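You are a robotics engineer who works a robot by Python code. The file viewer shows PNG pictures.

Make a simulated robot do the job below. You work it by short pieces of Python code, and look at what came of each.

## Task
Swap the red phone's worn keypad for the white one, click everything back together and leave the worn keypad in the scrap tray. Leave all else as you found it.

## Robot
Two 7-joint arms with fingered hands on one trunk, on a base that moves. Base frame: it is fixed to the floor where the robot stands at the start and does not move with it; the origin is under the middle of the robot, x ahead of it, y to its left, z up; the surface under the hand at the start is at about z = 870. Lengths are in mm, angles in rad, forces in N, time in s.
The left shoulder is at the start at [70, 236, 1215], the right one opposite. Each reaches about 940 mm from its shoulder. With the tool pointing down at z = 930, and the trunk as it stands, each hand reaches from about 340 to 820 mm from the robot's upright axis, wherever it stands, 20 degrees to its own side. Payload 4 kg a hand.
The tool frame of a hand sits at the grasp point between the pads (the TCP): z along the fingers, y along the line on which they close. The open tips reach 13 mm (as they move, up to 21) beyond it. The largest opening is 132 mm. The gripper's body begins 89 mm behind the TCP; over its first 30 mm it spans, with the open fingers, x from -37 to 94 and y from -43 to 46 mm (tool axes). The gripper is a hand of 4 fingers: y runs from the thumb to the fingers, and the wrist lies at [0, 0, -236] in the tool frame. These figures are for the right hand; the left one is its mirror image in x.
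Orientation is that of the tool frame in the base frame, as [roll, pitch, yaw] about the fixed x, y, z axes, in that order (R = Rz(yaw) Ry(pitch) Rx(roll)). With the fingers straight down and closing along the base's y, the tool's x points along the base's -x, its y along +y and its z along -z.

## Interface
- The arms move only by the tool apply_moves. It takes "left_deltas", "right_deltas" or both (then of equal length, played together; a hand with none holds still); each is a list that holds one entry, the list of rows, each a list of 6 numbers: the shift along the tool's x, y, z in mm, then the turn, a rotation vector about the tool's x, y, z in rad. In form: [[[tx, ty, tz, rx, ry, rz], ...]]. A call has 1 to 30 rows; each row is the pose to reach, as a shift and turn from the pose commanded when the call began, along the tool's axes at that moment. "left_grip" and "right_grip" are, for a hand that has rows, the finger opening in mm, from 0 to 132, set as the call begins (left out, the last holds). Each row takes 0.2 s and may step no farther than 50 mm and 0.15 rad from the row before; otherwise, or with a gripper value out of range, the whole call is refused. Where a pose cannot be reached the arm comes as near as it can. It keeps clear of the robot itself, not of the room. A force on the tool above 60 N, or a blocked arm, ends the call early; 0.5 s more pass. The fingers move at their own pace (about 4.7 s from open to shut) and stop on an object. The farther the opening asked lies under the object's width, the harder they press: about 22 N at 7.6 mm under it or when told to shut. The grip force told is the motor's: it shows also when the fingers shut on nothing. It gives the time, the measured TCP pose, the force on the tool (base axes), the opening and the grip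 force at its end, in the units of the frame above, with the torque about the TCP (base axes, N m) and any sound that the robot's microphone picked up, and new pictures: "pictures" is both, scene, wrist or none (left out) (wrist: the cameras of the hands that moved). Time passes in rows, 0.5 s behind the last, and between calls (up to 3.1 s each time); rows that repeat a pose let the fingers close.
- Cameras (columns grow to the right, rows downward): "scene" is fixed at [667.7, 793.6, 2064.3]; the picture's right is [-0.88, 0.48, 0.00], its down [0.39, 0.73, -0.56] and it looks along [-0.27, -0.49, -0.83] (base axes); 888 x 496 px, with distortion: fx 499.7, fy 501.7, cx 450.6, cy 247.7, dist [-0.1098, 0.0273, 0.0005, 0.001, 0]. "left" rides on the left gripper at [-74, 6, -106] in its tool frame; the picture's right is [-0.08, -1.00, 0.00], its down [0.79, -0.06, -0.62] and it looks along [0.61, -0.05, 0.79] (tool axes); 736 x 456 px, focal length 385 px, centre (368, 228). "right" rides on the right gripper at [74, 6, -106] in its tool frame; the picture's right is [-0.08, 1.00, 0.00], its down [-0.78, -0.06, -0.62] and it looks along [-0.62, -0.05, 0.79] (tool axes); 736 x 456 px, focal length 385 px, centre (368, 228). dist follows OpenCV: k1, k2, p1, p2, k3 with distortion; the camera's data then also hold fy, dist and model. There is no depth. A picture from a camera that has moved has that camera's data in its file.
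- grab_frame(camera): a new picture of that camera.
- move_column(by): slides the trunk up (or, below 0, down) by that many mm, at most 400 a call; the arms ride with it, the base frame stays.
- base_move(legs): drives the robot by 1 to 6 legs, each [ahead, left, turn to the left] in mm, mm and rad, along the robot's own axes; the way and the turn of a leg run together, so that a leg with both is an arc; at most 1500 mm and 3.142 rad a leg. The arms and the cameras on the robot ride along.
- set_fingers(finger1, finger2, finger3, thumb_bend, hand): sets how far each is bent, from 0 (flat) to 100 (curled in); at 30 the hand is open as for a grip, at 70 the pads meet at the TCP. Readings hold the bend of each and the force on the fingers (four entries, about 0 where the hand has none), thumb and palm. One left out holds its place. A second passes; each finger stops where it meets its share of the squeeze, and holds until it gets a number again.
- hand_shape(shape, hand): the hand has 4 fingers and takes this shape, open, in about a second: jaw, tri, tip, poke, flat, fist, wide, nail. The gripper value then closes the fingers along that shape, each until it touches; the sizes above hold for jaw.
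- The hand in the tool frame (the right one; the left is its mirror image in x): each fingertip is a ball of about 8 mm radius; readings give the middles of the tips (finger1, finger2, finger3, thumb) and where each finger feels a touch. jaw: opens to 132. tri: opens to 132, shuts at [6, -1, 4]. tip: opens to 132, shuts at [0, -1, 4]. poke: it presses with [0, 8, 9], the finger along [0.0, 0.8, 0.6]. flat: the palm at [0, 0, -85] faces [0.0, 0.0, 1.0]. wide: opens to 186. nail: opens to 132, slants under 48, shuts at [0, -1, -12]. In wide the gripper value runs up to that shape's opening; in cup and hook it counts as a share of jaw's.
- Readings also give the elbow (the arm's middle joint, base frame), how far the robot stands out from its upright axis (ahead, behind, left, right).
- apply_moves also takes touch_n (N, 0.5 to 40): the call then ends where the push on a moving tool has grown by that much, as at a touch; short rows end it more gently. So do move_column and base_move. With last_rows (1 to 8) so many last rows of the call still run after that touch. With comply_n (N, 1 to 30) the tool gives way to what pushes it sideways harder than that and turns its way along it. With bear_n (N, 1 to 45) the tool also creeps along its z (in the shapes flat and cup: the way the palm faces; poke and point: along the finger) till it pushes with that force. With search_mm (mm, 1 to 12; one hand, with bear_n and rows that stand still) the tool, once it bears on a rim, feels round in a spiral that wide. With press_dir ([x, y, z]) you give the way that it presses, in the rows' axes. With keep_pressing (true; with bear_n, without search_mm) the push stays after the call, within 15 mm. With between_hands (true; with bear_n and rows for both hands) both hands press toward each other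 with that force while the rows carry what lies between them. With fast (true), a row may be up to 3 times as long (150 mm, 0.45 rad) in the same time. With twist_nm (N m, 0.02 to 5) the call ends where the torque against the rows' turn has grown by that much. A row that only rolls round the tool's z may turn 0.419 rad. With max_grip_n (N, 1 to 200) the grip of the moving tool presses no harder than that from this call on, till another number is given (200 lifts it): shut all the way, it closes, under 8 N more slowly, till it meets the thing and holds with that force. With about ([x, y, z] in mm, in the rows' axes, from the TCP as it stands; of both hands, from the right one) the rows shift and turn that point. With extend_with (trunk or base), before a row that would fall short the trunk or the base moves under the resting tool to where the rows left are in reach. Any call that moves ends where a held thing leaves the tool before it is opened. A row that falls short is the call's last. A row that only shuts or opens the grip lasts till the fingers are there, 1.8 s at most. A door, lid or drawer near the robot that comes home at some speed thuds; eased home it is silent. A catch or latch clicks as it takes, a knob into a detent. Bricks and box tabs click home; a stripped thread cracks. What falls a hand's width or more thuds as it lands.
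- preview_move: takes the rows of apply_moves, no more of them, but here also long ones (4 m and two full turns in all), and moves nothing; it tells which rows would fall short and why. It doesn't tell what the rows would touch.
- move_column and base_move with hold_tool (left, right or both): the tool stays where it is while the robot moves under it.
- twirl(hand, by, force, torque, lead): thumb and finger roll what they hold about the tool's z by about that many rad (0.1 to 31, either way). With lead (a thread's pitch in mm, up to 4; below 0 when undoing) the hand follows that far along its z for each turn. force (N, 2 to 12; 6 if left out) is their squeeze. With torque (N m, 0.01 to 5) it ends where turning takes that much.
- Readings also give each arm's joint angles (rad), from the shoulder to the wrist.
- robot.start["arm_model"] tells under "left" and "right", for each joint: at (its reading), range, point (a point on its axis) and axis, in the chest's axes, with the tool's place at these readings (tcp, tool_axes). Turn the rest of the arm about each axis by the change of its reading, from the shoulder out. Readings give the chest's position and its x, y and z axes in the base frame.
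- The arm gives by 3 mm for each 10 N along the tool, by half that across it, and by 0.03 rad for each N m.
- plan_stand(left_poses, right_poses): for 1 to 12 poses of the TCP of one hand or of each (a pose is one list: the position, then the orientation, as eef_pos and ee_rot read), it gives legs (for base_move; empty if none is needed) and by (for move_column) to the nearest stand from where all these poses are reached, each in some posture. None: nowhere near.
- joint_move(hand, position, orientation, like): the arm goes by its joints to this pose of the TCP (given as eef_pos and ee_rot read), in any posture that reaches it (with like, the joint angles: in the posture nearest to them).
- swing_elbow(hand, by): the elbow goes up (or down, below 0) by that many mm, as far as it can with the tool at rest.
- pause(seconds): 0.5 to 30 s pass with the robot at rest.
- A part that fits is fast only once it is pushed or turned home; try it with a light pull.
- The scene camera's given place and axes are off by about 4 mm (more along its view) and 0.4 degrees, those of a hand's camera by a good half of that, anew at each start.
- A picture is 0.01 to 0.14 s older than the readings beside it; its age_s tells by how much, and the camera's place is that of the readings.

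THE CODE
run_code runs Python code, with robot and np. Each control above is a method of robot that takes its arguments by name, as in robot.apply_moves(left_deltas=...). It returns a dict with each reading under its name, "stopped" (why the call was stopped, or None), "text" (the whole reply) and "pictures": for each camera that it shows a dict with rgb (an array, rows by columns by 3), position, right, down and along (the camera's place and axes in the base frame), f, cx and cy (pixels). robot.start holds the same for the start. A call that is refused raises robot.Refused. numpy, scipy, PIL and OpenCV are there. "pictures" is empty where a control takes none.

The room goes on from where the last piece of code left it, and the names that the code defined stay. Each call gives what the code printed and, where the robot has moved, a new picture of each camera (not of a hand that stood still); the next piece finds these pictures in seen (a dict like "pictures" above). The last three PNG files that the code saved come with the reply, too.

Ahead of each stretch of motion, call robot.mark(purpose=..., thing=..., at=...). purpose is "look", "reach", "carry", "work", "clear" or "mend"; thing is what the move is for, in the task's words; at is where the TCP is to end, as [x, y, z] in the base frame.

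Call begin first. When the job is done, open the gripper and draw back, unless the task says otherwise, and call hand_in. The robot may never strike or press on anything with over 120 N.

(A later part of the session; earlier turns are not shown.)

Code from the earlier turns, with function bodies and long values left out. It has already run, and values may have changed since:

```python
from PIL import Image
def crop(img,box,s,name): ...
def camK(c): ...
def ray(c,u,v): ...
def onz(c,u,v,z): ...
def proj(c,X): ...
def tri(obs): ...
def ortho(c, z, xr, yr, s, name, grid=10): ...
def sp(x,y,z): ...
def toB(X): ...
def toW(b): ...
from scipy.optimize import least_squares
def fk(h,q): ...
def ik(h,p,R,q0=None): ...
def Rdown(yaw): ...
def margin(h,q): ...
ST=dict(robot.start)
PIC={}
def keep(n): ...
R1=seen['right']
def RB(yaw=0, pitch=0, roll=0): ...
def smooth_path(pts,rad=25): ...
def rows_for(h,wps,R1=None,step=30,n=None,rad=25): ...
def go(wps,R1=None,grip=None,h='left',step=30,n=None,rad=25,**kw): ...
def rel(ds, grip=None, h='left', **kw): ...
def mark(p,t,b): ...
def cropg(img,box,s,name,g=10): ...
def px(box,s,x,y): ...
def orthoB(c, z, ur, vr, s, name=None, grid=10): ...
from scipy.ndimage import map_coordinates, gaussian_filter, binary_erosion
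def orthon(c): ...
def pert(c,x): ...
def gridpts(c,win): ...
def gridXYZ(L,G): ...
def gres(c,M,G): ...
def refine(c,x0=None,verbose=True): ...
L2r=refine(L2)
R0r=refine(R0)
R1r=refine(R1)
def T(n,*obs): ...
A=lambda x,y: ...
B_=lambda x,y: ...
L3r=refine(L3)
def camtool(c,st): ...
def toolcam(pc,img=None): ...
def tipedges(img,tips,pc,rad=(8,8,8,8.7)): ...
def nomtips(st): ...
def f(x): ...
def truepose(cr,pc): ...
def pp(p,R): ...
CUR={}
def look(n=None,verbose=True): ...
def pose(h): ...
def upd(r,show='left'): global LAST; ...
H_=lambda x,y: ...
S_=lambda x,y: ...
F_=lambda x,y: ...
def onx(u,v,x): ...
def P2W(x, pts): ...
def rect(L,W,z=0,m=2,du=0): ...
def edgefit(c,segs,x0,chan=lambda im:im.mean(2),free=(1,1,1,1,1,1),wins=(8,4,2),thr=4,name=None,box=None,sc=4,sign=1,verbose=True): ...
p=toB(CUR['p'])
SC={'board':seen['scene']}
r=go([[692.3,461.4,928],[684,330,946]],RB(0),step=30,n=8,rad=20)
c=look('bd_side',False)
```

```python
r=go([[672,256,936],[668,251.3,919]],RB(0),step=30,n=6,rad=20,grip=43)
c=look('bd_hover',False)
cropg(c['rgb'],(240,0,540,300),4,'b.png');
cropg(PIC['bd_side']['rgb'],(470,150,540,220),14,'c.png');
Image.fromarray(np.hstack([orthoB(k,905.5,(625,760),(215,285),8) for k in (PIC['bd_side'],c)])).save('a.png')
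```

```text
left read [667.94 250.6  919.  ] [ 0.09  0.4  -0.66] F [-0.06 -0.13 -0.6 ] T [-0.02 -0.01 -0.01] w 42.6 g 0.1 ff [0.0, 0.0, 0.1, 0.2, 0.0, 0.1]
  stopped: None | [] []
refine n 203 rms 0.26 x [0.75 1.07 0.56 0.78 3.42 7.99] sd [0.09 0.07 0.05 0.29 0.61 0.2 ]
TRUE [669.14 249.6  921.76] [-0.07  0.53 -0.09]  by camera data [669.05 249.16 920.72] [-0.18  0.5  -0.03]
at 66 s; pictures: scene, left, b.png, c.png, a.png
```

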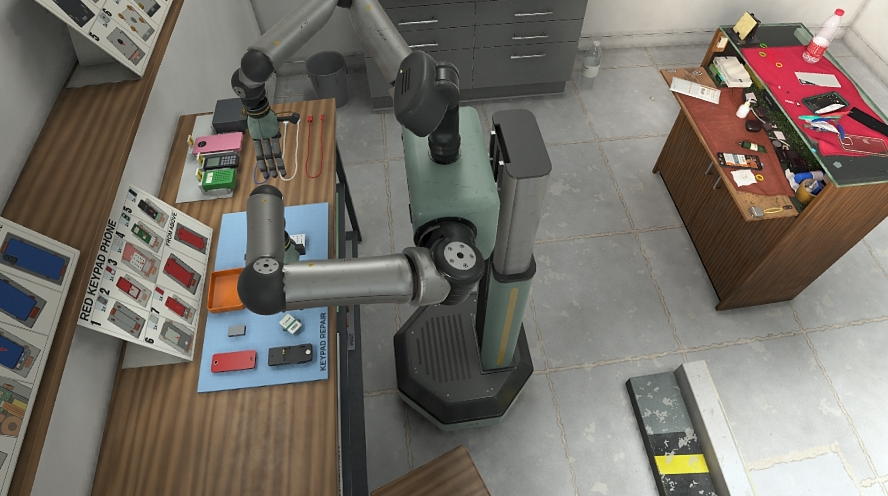

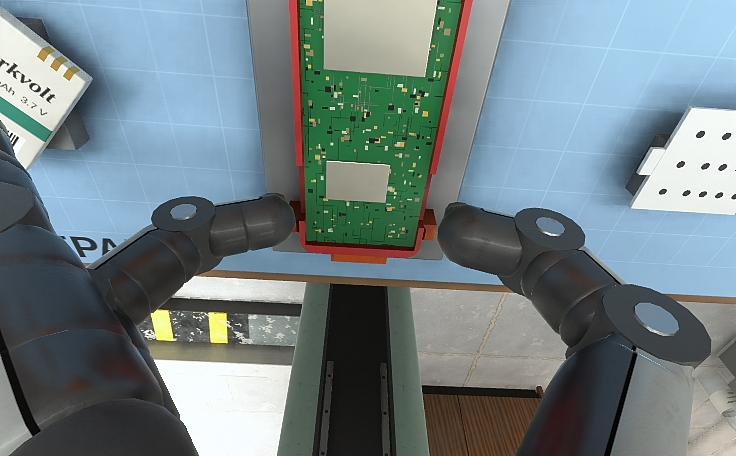

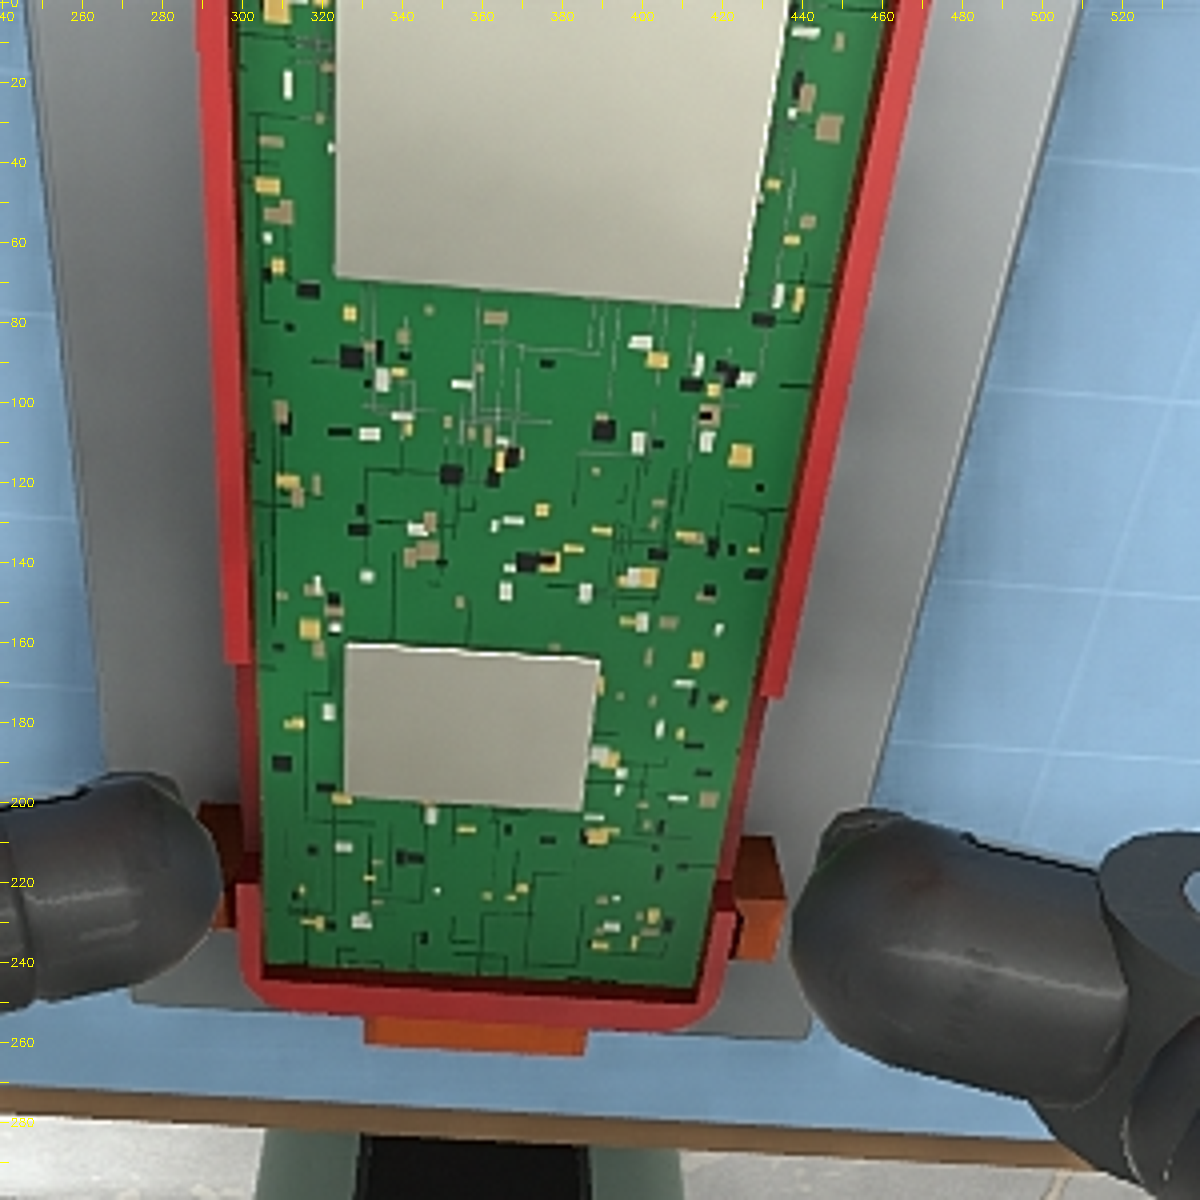

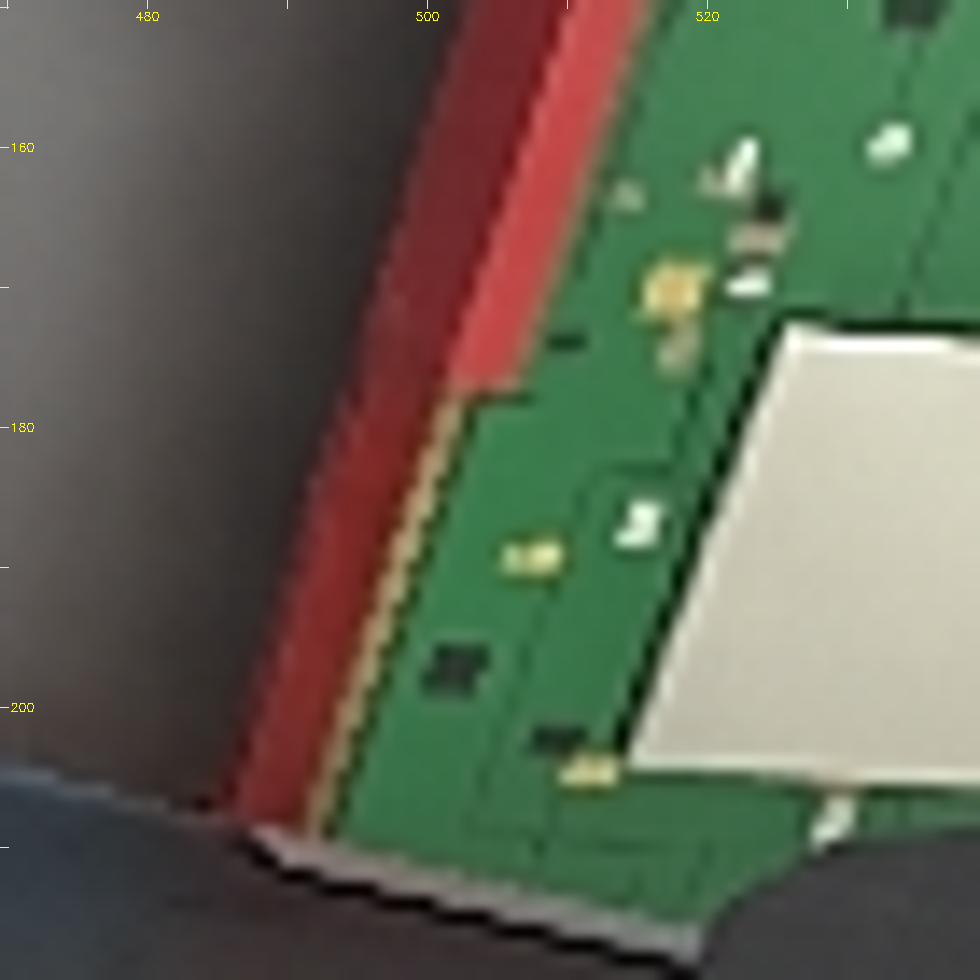

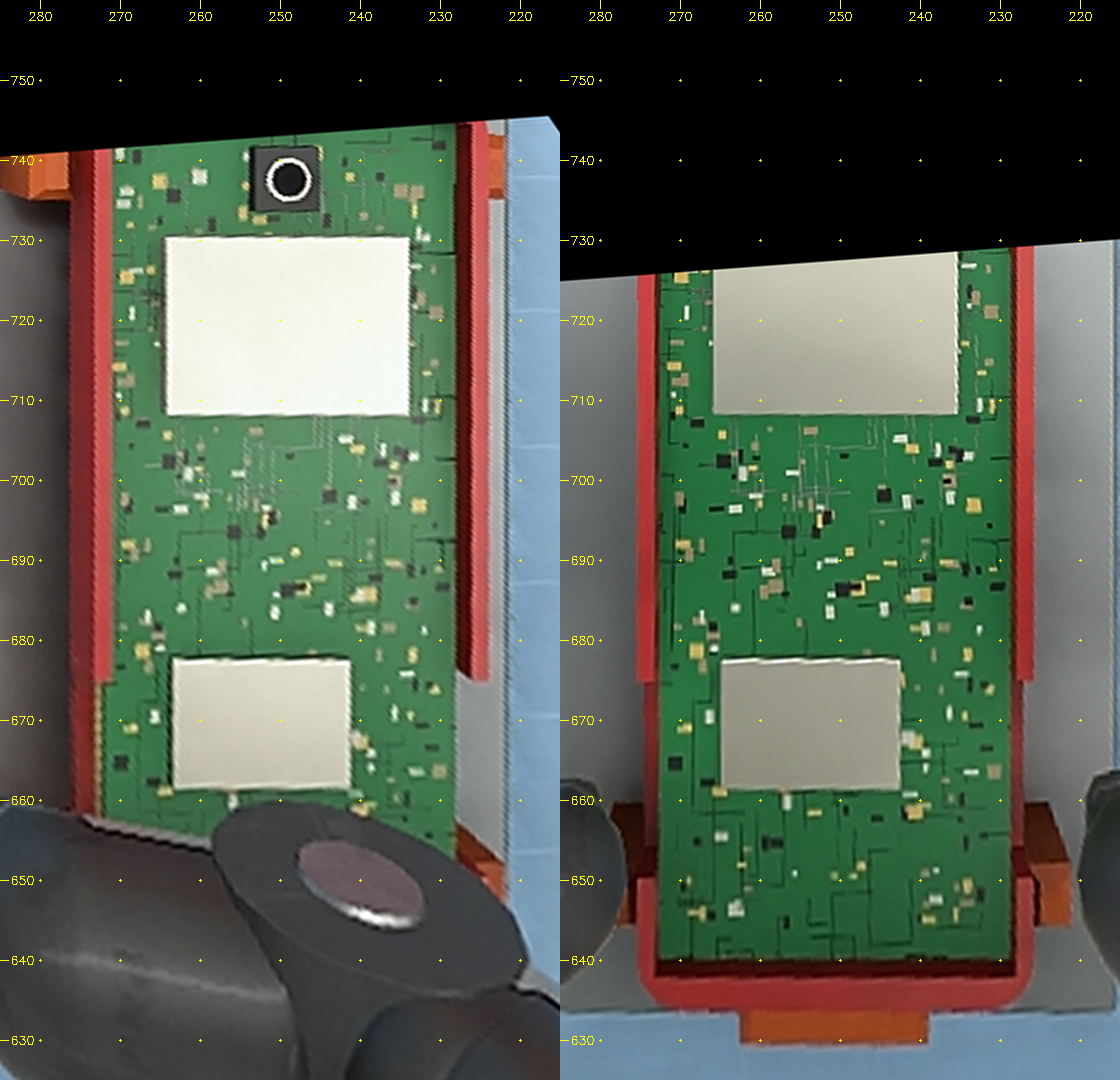

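```python
c=PIC['bd_hover'];cs=PIC['bd_side']
H_=lambda x,y:(c,*px((240,0),4,x,y));S_=lambda x,y:(cs,*px((420,0),4,x,y));Z_=lambda x,y:(cs,*px((470,150),14,x,y))
T('chip',H_(282,763),Z_(456,670));T('white',H_(329,712),Z_(638,520));T('y',H_(741,455),S_(788,546));T('blk',H_(604,430),S_(685,527));T('pad',H_(708,800),S_(673,821))
T('can',H_(347,644),Z_(788,325));T('can2',H_(335,275),S_(522,410))
T('rim l',H_(225,663),Z_(448,385));T('rim r',H_(783,699),S_(773,740));T('floor l',H_(236,664),Z_(358,370))
for z in (908.3,): print([toB(onz(*H_(*q),z)) for q in [(225,663),(247,664),(762,697),(783,699),(237,883),(258,884),(711,911),(731,912),(263,978),(699,1003)]])
for z in (901,902,903,904): print(z,[toB(onz(*H_(*q),z)) for q in [(243,852),(736,881),(238,720),(760,730)]])
for z in (905.5,906,906.5): print(z,[toB(onz(*H_(*q),z)) for q in [(257,700),(260,820),(751,720),(722,860),(267,964),(692,988)]])
def onv(c,u,v,vv):
    p,r_=ray(c,u,v);p=toB(p);r_=toB(r_);return p+r_*(vv-p[1])/r_[1]
# side elevation on the plane of the board's edge
zs=np.arange(909,896,-.25);us=np.arange(661,673,.3)
for z in zs:
    q=proj(cs,toW([[u,272.4,z] for u in us]));print(z,[int(map_coordinates(cs['rgb'][...,k].astype(float),[q[:,1],q[:,0]],order=1).mean()) for k in range(3)],end='; ')
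```

```text
chip [665.5  270.49 906.77] [[0.0, 0.1], [0.0, -0.1]]
white [671.07 266.25 906.37] [[0.0, -0.1], [-0.0, 0.1]]
y [697.37 233.56 906.63] [[-0.0, 0.1], [0.0, -0.1]]
blk [698.61 244.67 906.75] [[-0.0, 0.1], [0.0, -0.1]]
pad [664.58 231.14 906.95] [[0.0, -0.1], [-0.0, 0.1]]
can [678.91 264.58 907.84] [[0.0, -0.3], [-0.0, 0.2]]
can2 [709.26 265.66 908.37] [[-0.0, 0.1], [0.0, -0.1]]
rim l [677.02 274.82 909.31] [[0.0, -0.0], [-0.0, 0.0]]
rim r [677.05 226.77 909.32] [[-0.0, 0.1], [0.0, -0.1]]
floor l [673.54 274.91 902.91] [[-0.0, -0.6], [-0.0, 0.5]]
[array([676.42, 274.99, 908.3 ]), array([676.47, 273.11, 908.3 ]), array([676.56, 228.39, 908.3 ]), array([676.5 , 226.52, 908.3 ]), array([652.54, 274.83, 908.3 ]), array([652.57, 272.83, 908.3 ]), array([652.56, 229.12, 908.3 ]), array([652.58, 227.17, 908.3 ]), array([640.64, 272.66, 908.3 ]), array([640.6 , 228.48, 908.3 ])]
901 [array([650.81, 275.31, 901.  ]), array([650.9 , 225.56, 901.  ]), array([666.21, 275.26, 901.  ]), array([668.8 , 226.27, 901.  ])]
902 [array([651.56, 275.15, 902.  ]), array([651.65, 225.8 , 902.  ]), array([666.83, 275.1 , 902.  ]), array([669.4, 226.5, 902. ])]
903 [array([652.31, 274.99, 903.  ]), array([652.4 , 226.04, 903.  ]), array([667.46, 274.94, 903.  ]), array([670.01, 226.73, 903.  ])]
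904 [array([653.06, 274.83, 904.  ]), array([653.15, 226.28, 904.  ]), array([668.08, 274.78, 904.  ]), array([670.61, 226.97, 904.  ])]
905.5 [array([671.25, 272.76, 905.5 ]), array([658.09, 272.85, 905.5 ]), array([672.51, 228.31, 905.5 ]), array([656.7 , 228.41, 905.5 ]), array([640.1 , 272.62, 905.5 ]), array([640.13, 228.88, 905.5 ])]
906 [array([671.55, 272.69, 906.  ]), array([658.44, 272.78, 906.  ]), array([672.8 , 228.42, 906.  ]), array([657.06, 228.52, 906.  ]), array([640.54, 272.55, 906.  ]), array([640.57, 228.99, 906.  ])]
906.5 [array([671.85, 272.62, 906.5 ]), array([658.8, 272.7, 906.5]), array([673.1 , 228.54, 906.5 ]), array([657.43, 228.64, 906.5 ]), array([640.97, 272.48, 906.5 ]), array([641. , 229.1, 906.5])]
909.0 [57, 113, 72]; 908.75 [58, 116, 73]; 908.5 [60, 117, 75]; 908.25 [61, 119, 76]; 908.0 [62, 119, 76]; 907.75 [64, 119, 76]; 907.5 [65, 118, 75]; 907.25 [64, 114, 71]; 907.0 [62, 107, 65]; 906.75 [58, 98, 57]; 906.5 [56, 90, 49]; 906.25 [57, 84, 44]; 906.0 [66, 86, 47]; 905.75 [80, 93, 55]; 905.5 [99, 105, 67]; 905.25 [119, 118, 80]; 905.0 [134, 126, 89]; 904.75 [145, 129, 94]; 904.5 [148, 126, 93]; 904.25 [146, 117, 86]; 904.0 [139, 104, 75]; 903.75 [129, 88, 62]; 903.5 [119, 72, 49]; 903.25 [111, 58, 39]; 903.0 [106, 48, 32]; 902.75 [105, 42, 29]; 902.5 [107, 40, 29]; 902.25 [109, 39, 30]; 902.0 [112, 39, 32]; 901.75 [115, 40, 34]; 901.5 [117, 40, 36]; 901.25 [119, 40, 37]; 901.0 [120, 41, 38]; 900.75 [121, 41, 38]; 900.5 [121, 41, 39]; 900.25 [122, 42, 39]; 900.0 [122, 42, 40]; 899.75 [122, 43, 41]; 899.5 [122, 43, 42]; 899.25 [122, 44, 43]; 899.0 [122, 45, 44]; 898.75 [121, 46, 45]; 898.5 [119, 46, 46]; 898.25 [116, 46, 46]; 898.0 [112, 45, 46]; 897.75 [107, 44, 45]; 897.5 [102, 44, 44]; 897.25 [97, 43, 44]; 897.0 [92, 43, 44]; 896.75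 [88, 43, 44]; 896.5 [82, 43, 44]; 896.25 [76, 42, 42];
at 66 s; pictures: none, as the robot has not moved
```

```python
cropg(L3r['rgb'],(576,125,736,235),8,'a.png');cropg(L2r['rgb'],(640,110,736,205),9,'b.png');cropg(PIC['bd_hover']['rgb'],(616,100,736,220),8,'c.png');
```

```text
at 66 s; pictures: a.png, b.png, c.png
```

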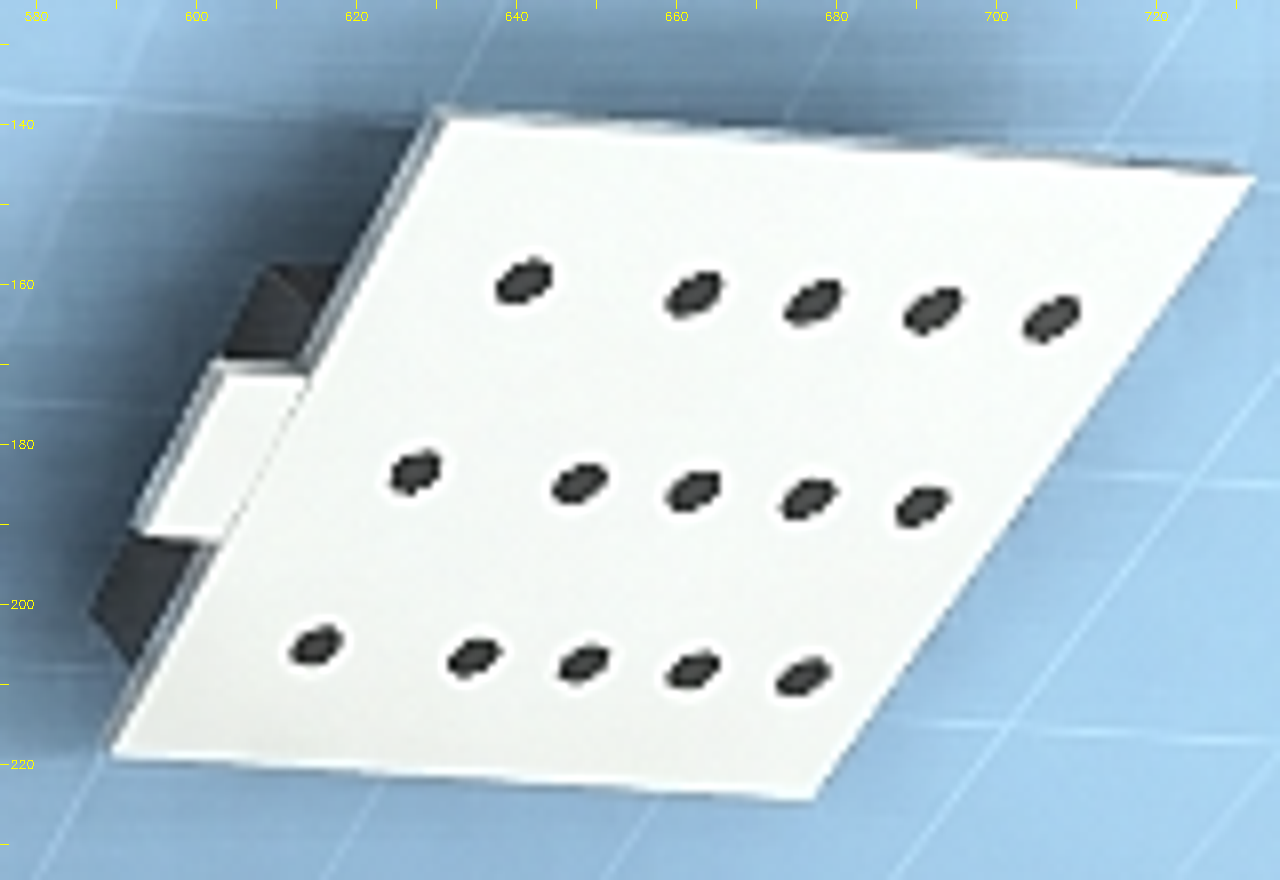

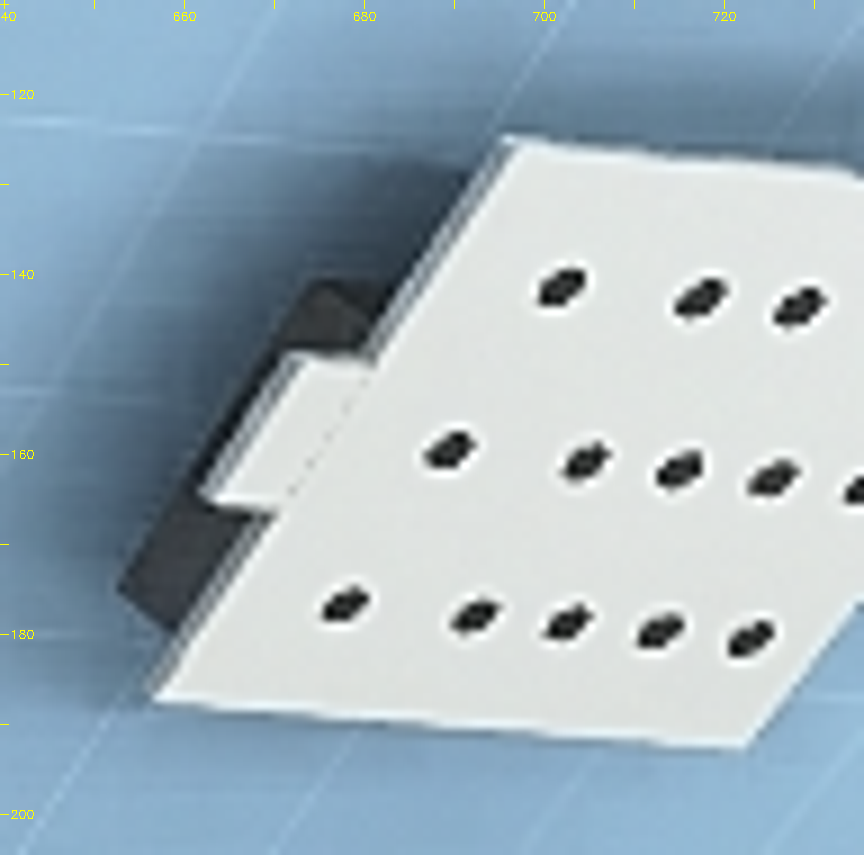

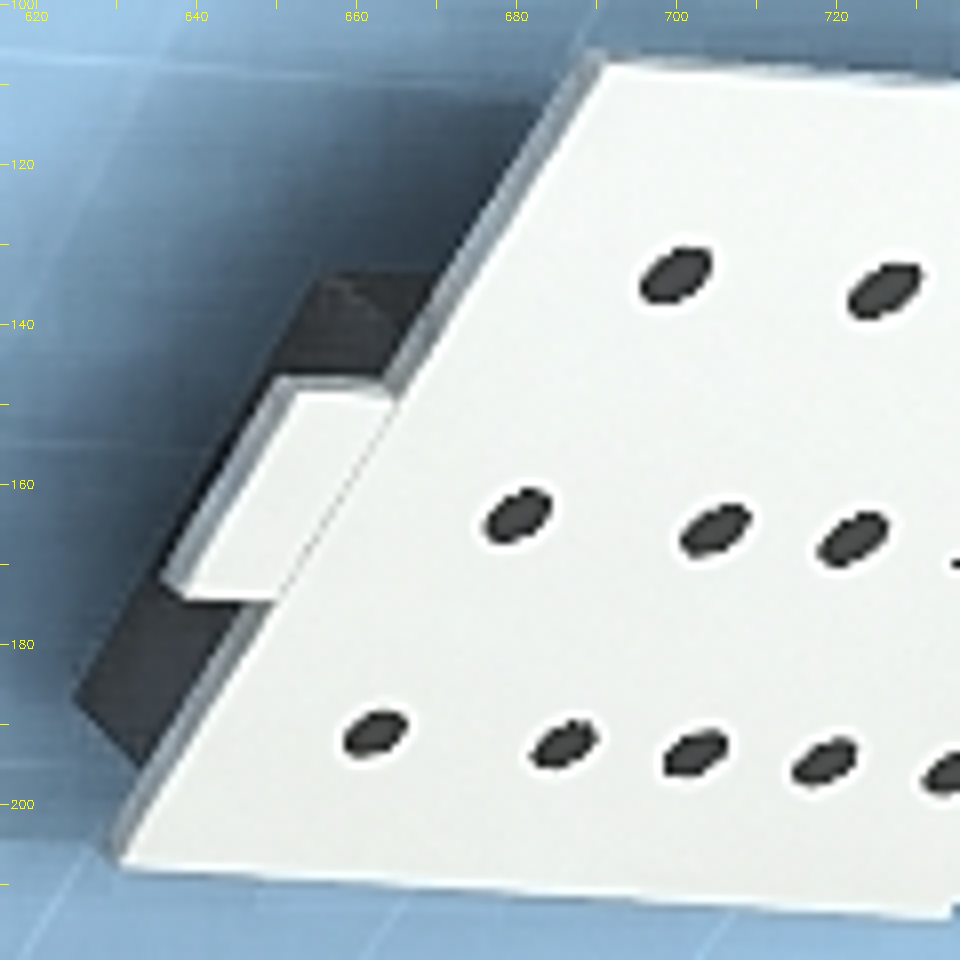

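```python
A=lambda x,y:(L3r,*px((576,125),8,x,y));B_=lambda x,y:(L2r,*px((640,110),9,x,y));C_=lambda x,y:(PIC['bd_hover'],*px((616,100),8,x,y))
D_=lambda x,y:(R1r,*px((526,0),5,x,y));E_=lambda x,y:(R0r,*px((340,190),4,x,y))
T('dot',A(524,281),B_(562,287),C_(676,275),D_(362,150),E_(749,222))
T('dot2',A(1052,319),D_(145,168),E_(642,196))
T('dot3',A(315,647),B_(345,604),C_(375,733),E_(801,149))
for z in (894.5,):
  for q in [(446,122),(1256,176),(812,800),(110,755),(224,375),(308,377),(143,532),(220,541)]: print(toB(onz(*A(*q),z)))
T('top',A(446,122),B_(523,145),C_(610,66));T('bot',A(432,103),B_(500,132),C_(591,47))
T('block',A(88,612),B_(117,588),C_(73,695))
crop(R1['rgb'],(440,380,560,456),8,'a.png')
```

```text
dot [692.04 129.26 893.36] [[-0.1, 0.2], [-0.1, -0.1], [0.1, -0.1], [-0.0, -0.0], [-0.0, 0.0]]
dot2 [692.02  98.24 893.29] [[-0.2, -0.0], [-0.3, -0.1], [0.1, 0.2]]
dot3 [666.95 129.24 893.28] [[-0.0, -0.0], [-0.2, 0.2], [-0.1, 0.0], [-0.2, 0.1]]
[701.59 139.29 894.5 ]
[701.83  93.67 894.5 ]
[658.7   93.47 894.5 ]
[658.79 139.17 894.5 ]
[685.59 144.24 894.5 ]
[685.82 139.4  894.5 ]
[674.95 144.25 894.5 ]
[674.68 139.43 894.5 ]
top [701.88 139.79 895.17] [[0.0, -0.0], [-0.1, 0.2], [0.1, -0.3]]
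bot [701.49 138.44 891.78] [[0.2, 0.0], [0.4, 0.1], [-0.8, -0.2]]
block [660.55 134.98 880.62] [[0.0, -0.1], [-0.1, -0.2], [0.1, 0.3]]
at 66 s; pictures: a.png
```

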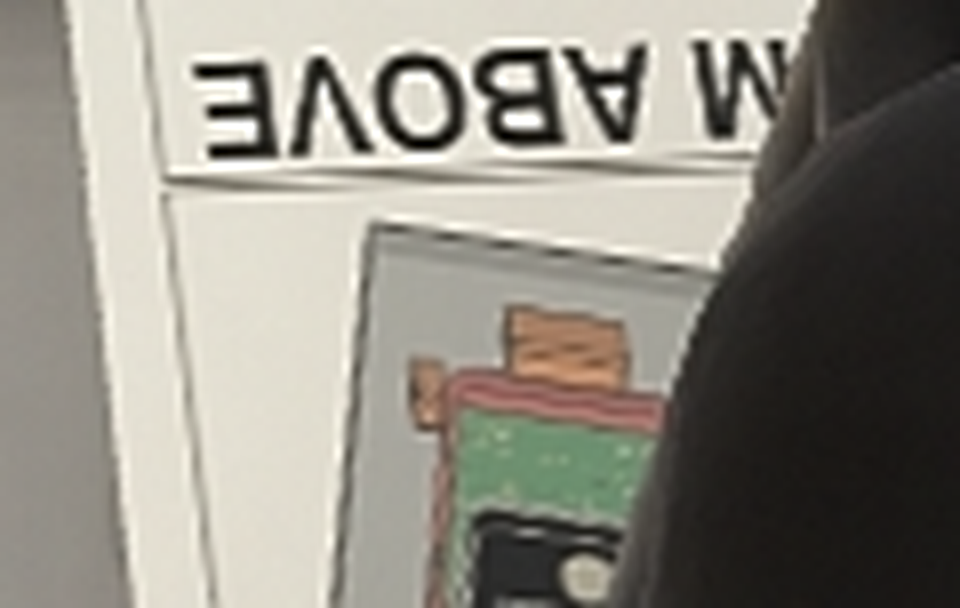

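```python
def texfit(c,ref,xref,pts,x0,free=(1,1,1,1,1,1),sig=(3,1.5,0.8),verbose=True,mask=None):
    # photometric fit of a textured part; pts in the part frame
    x=np.array(x0,float);fr=np.array(free,bool)
    def feat(im,s):
        g=im.astype(float);g=np.log(g[...,0]*.6+g[...,1]*.4+15);return gaussian_filter(g,s)-gaussian_filter(g,s*4)
    def scale(cc,xx): return 384.8/np.linalg.norm(P2W(xx,pts.mean(0))-cc['position'])
    qr=proj(ref,P2W(xref,pts));q0=proj(c,P2W(x,pts))
    ok=(qr[:,1]>5)&(q0[:,1]>8)&(qr[:,0]<730)&(q0[:,0]<728)&(q0[:,0]>8)&(q0[:,1]<448)
    pts=pts[ok];qr=qr[ok]
    for s_ in sig:
        a=map_coordinates(feat(ref['rgb'],s_*scale(ref,xref)/scale(c,x)),[qr[:,1],qr[:,0]],order=1);g=feat(c['rgb'],s_)
        def f(y):
            z=x.copy();z[fr]=y;q=proj(c,P2W(z,pts));return map_coordinates(g,[q[:,1],q[:,0]],order=1,mode='nearest')-a
        xb=x[fr].copy()
        s=least_squares(lambda d:f(xb+d-1),np.ones(fr.sum()),loss='soft_l1',f_scale=.05,diff_step=0.02);x[fr]=xb+s.x-1
    if verbose: print('tex',x,'corr',round(np.corrcoef(a,a+s.fun)[0,1],3))
    return x
def gridp(ur,vr,z=0,d=.4): return np.array([(a,b,z) for a in np.arange(*ur,d) for b in np.arange(*vr,d)])
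XBD=np.array([694.0,250.7,906.7,0,0,0])
BDP=np.vstack([gridp((-12,12),(-19,19)),gridp((-50,-35),(-17,17))])
for z in (906.4,906.7,907): texfit(PIC['bd_side'],PIC['bd_hover'],np.r_[XBD[:2],z,0,0,0],BDP,np.r_[XBD[:2],z,0,0,0],free=(1,1,0,0,0,0))
r=go([[665,251.3,911],[665,251.3,903.6]],RB(0),n=5)
c=look('bd_pre',False)
texfit(c,PIC['bd_hover'],XBD,BDP,XBD);texfit(c,PIC['bd_hover'],XBD,BDP,XBD,free=(1,1,1,0,0,0))
print(ST['left_fingertips'])
cropg(np.clip(c['rgb']*1.5,0,255).astype(np.uint8),(250,160,490,290),6,'b.png');
```

```text
tex [693.96 250.53 906.4    0.     0.     0.  ] corr 0.699
tex [693.98 250.7  906.7    0.     0.     0.  ] corr 0.697
tex [693.96 250.87 907.     0.     0.     0.  ] corr 0.698
left read [664.56 251.35 899.8 ] [-0.03 -0.11 -0.66] F [-0.69 -0.15  0.1 ] T [ 0.01 -0.03 -0.04] w 42.6 g 0.0 ff [0.0, 0.0, 0.0, 0.0, 0.0, 0.0]
  stopped: None | [] []
refine n 164 rms 0.28 x [0.36 1.03 0.76 0.43 0.84 6.51] sd [0.09 0.08 0.05 0.37 0.67 0.25]
TRUE [664.57 251.16 901.75] [-0.17  0.05 -0.13]  by camera data [664.61 250.68 900.7 ] [-0.25  0.17  0.03]
tex [694.   250.72 906.7    0.02  -0.02   0.01] corr 0.972
tex [694.   250.72 906.68   0.     0.     0.  ] corr 0.972
[[-23.0, 102.5, -13.3], [-0.5, 30.6, -10.8], [22.8, 103.2, -11.6], [-0.6, -31.0, -12.5]]
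at 68 s; pictures: scene, left, b.png
```

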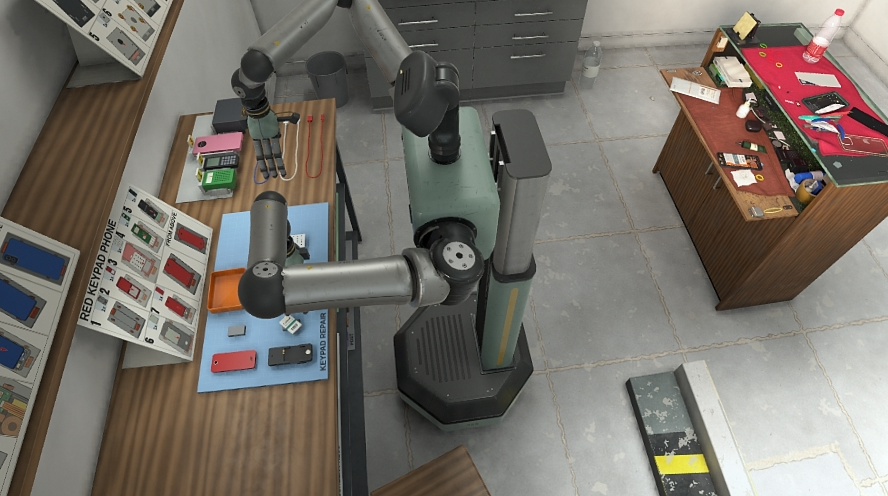

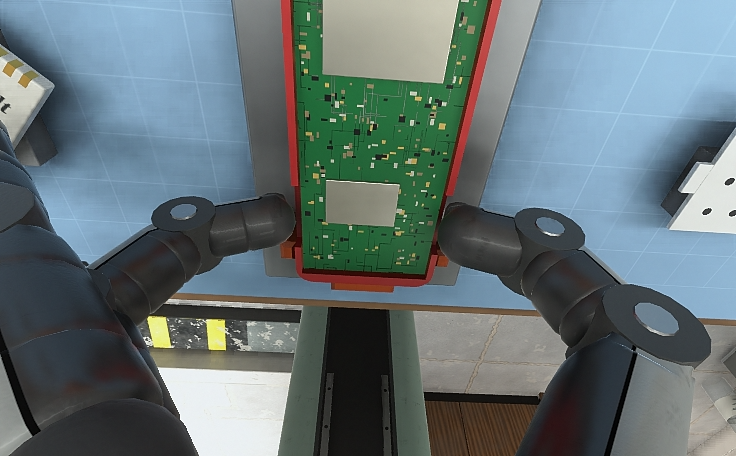

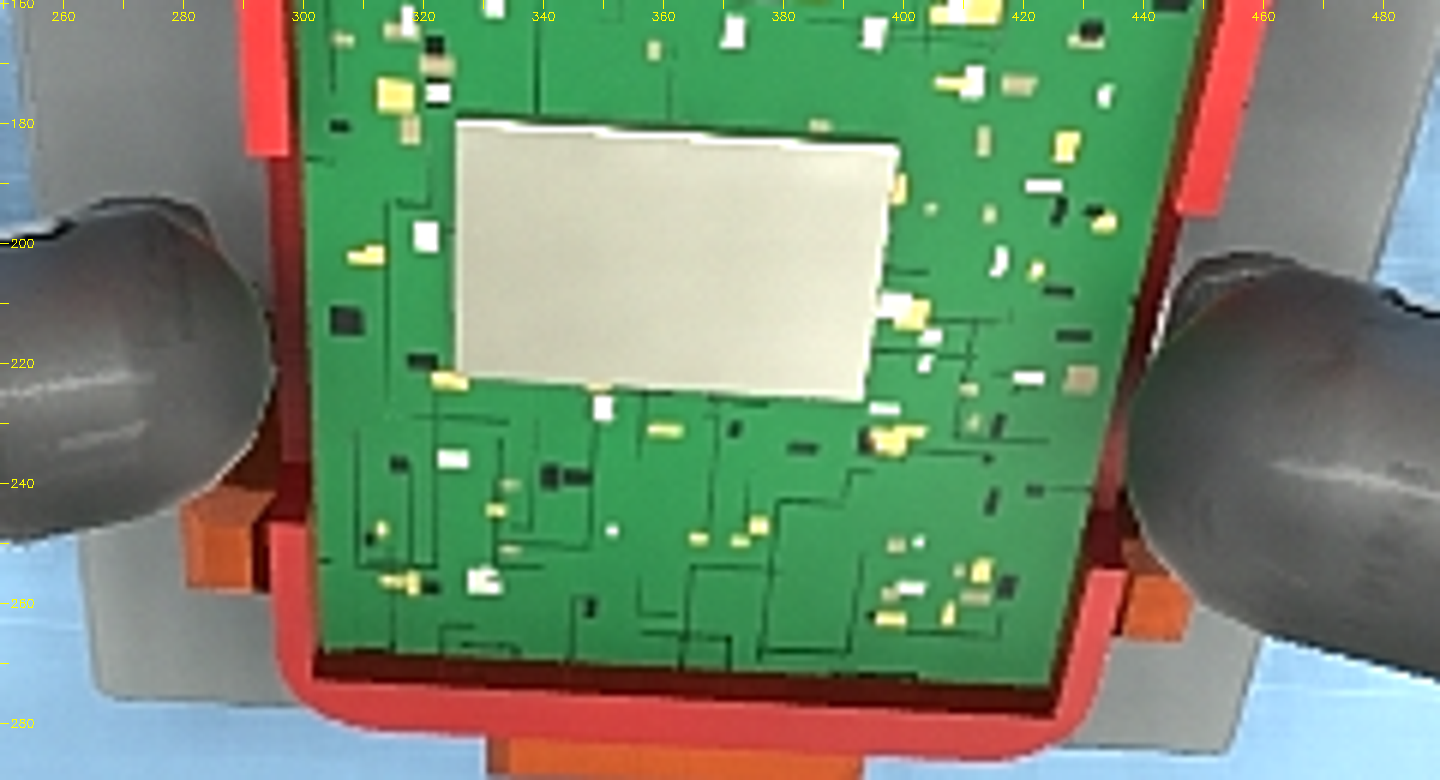

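```python
r=rel([[2,-.1,.8],[3.8,-.2,1.4]],grip=39)
c=look('bd_pre',False)
print(ST['left_fingertips'])
cropg(np.clip(c['rgb']*1.5,0,255).astype(np.uint8),(250,160,490,290),6,'b.png');
```

```text
left read [668.27 251.15 901.7 ] [-0.03 -0.11 -0.66] F [-0.55  0.33 -0.3 ] T [ 0.   -0.01 -0.01] w 39.3 g 0.1 ff [0.1, 0.1, 0.0, 0.0, 0.0, 0.0]
  stopped: None | [] []
refine n 167 rms 0.3 x [ 0.34  1.24  1.48 -1.71  3.33  8.6 ] sd [0.1  0.09 0.05 0.44 0.71 0.29]
TRUE [668.35 249.93 902.31] [-0.16  0.08 -0.09]  by camera data [668.66 249.61 900.34] [-0.11  0.06 -0.06]
[[-23.0, 102.5, -13.3], [-0.2, 26.8, -10.9], [22.2, 99.3, -8.8], [0.0, -28.9, -12.1]]
at 69 s; pictures: scene, left, b.png
```

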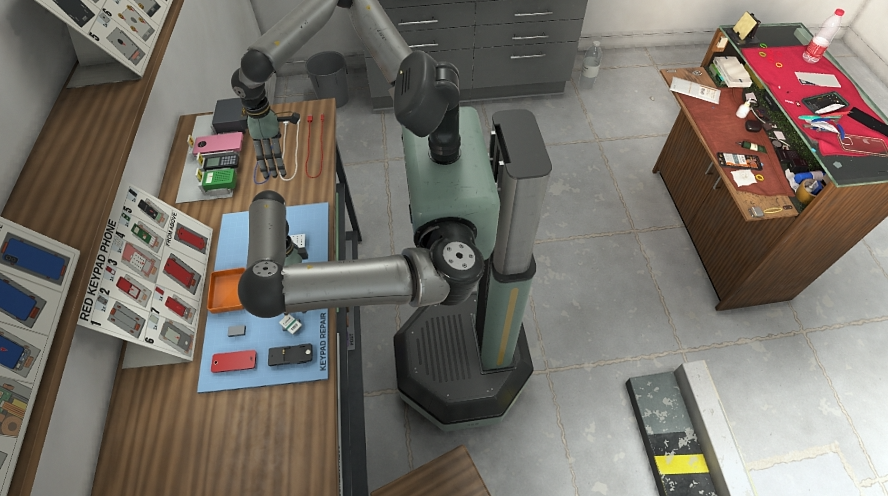

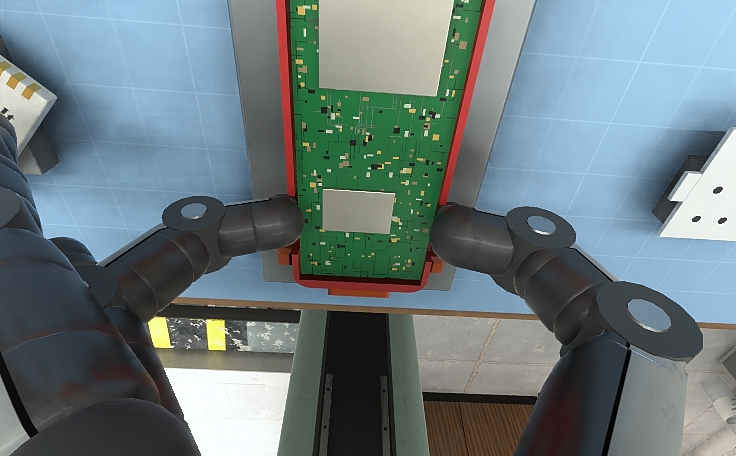

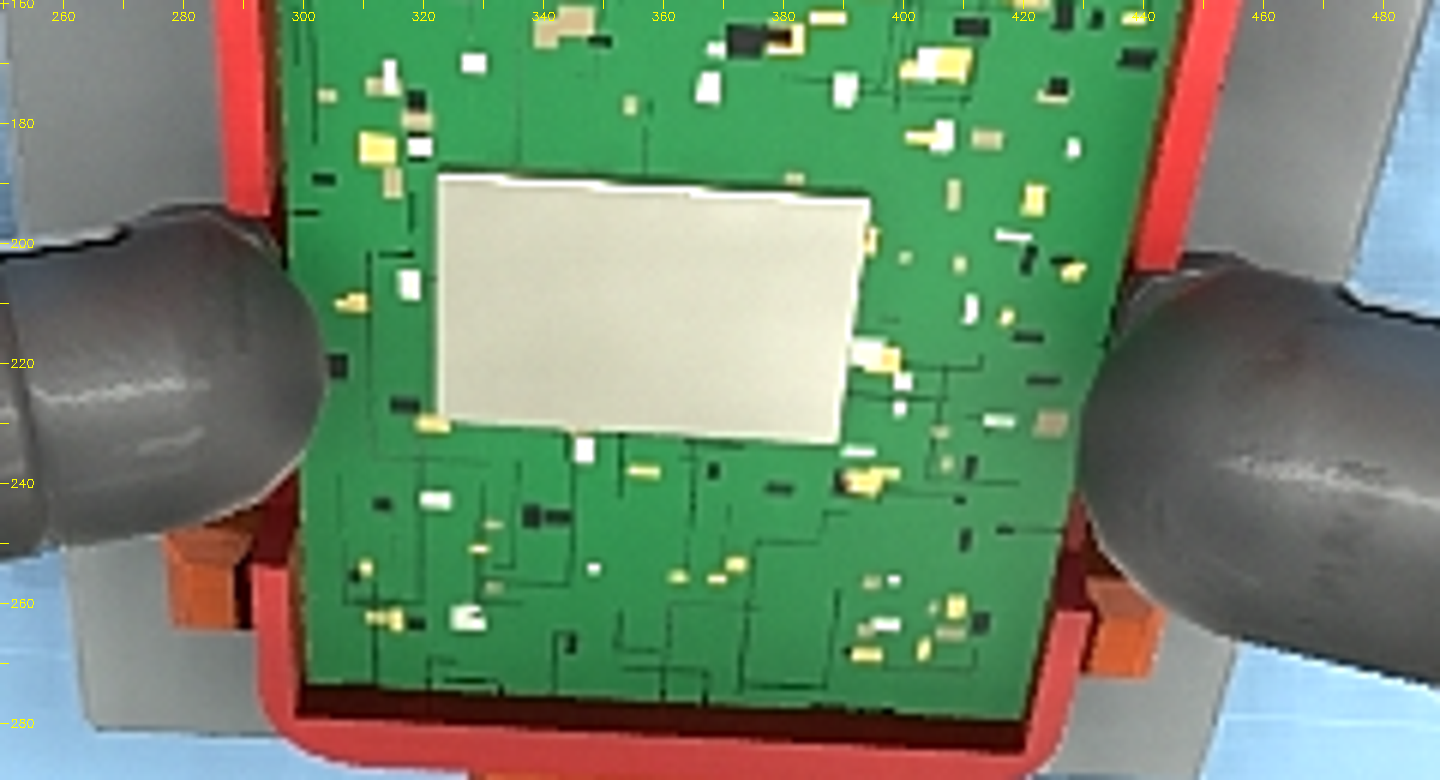

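```python
r=rel([[-.7,.9,.8]])
c=look('bd_pre',False)
p=toB(CUR['p'])
if 902.8<p[2]<903.3 and abs(p[1]-250.9)<.8:
    r=rel([[0,0,0]]*3,grip=25,max_grip_n=14)
    c=look('bd_grip',False)
    texfit(c,PIC['bd_hover'],XBD,BDP,XBD)
print(ST['left_fingertips'])
cropg(np.clip(c['rgb']*1.5,0,255).astype(np.uint8),(250,160,490,290),6,'b.png');
```

```text
left read [667.56 252.17 902.2 ] [-0.03 -0.11 -0.66] F [-0.53  0.55 -0.1 ] T [ 0.01 -0.01  0.  ] w 38.8 g 0.3 ff [0.0, 0.0, 0.0, 0.0, 0.1, 0.0]
  stopped: None | [] []
refine n 166 rms 0.3 x [-0.64 -0.35 -1.51 -0.32  2.58  8.76] sd [0.1  0.09 0.05 0.42 0.71 0.27]
TRUE [667.75 251.29 903.34] [-0.18  0.02 -0.1 ]  by camera data [668.96 252.43 904.42] [-0.22  0.04 -0.08]
[[-23.0, 102.5, -13.3], [-0.2, 26.8, -10.9], [22.2, 99.3, -8.8], [0.0, -28.9, -12.1]]
at 69 s; pictures: scene, b.png
```

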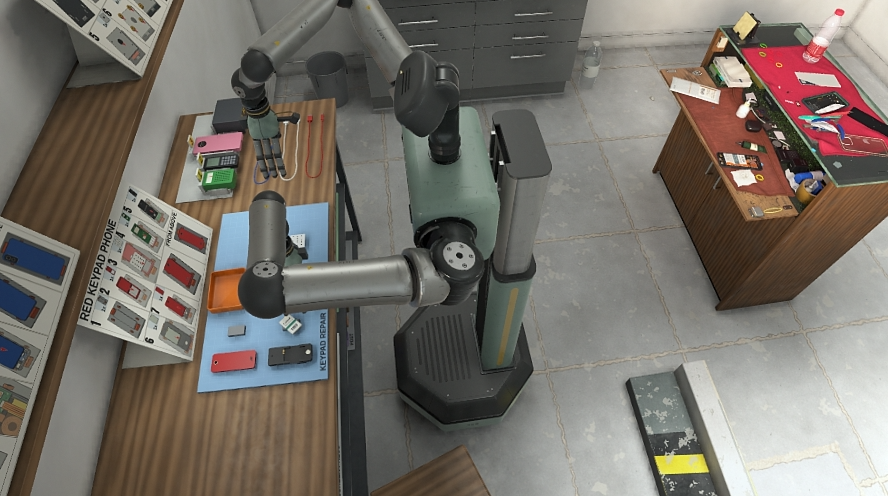

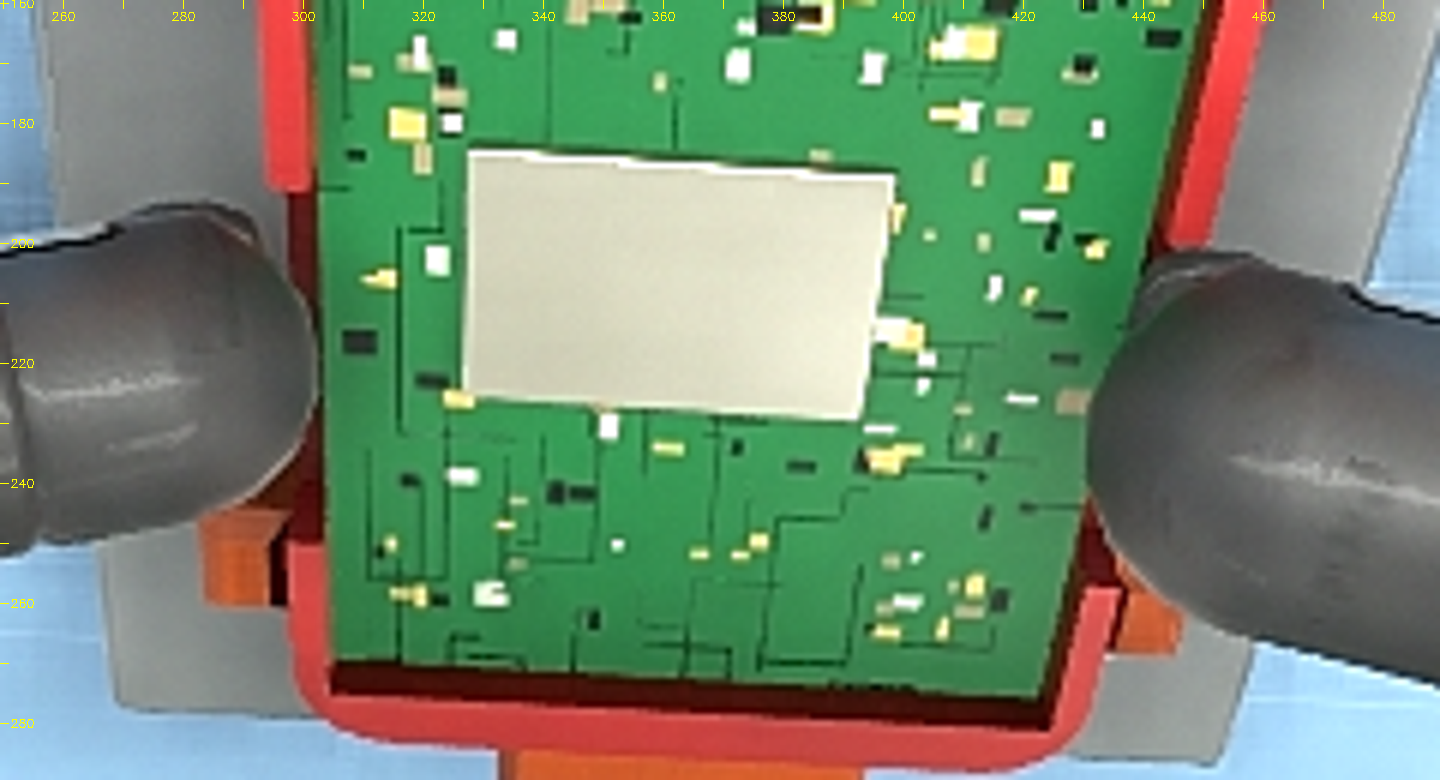

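```python
r=rel([[0,-.3,-.2]]*3,grip=25,max_grip_n=14)
c=look('bd_grip',False)
texfit(c,PIC['bd_hover'],XBD,BDP,XBD)
print(ST['left_fingertips'])
cropg(np.clip(c['rgb']*1.5,0,255).astype(np.uint8),(250,160,490,290),6,'b.png');
```

```text
left read [668.4  252.49 902.5 ] [-0.03 -0.11 -0.66] F [-0.13  0.06  0.8 ] T [ 0.01 -0.02 -0.01] w 22.3 g 0.1 ff [0.0, 0.7, 0.1, 0.1, 0.0, 0.0]
  stopped: None | [] [('left_touch', [None, [-1.3, 17.2, -3.3], None, None])]
refine n 178 rms 0.28 x [ 0.19  0.52  0.29 -3.13  2.22  9.02] sd [0.09 0.09 0.05 0.39 0.68 0.25]
TRUE [667.05 251.34 903.67] [-0.15  0.04 -0.11]  by camera data [667.39 251.93 902.96] [-0.03  0.08 -0.1 ]
tex [694.15 250.89 906.64   0.01  -0.02  -0.12] corr 0.962
[[-22.9, 102.5, -11.3], [-0.2, 20.3, -11.1], [23.7, 101.7, -11.6], [-0.8, -22.6, -13.0]]
at 71 s; pictures: scene, left, b.png
```

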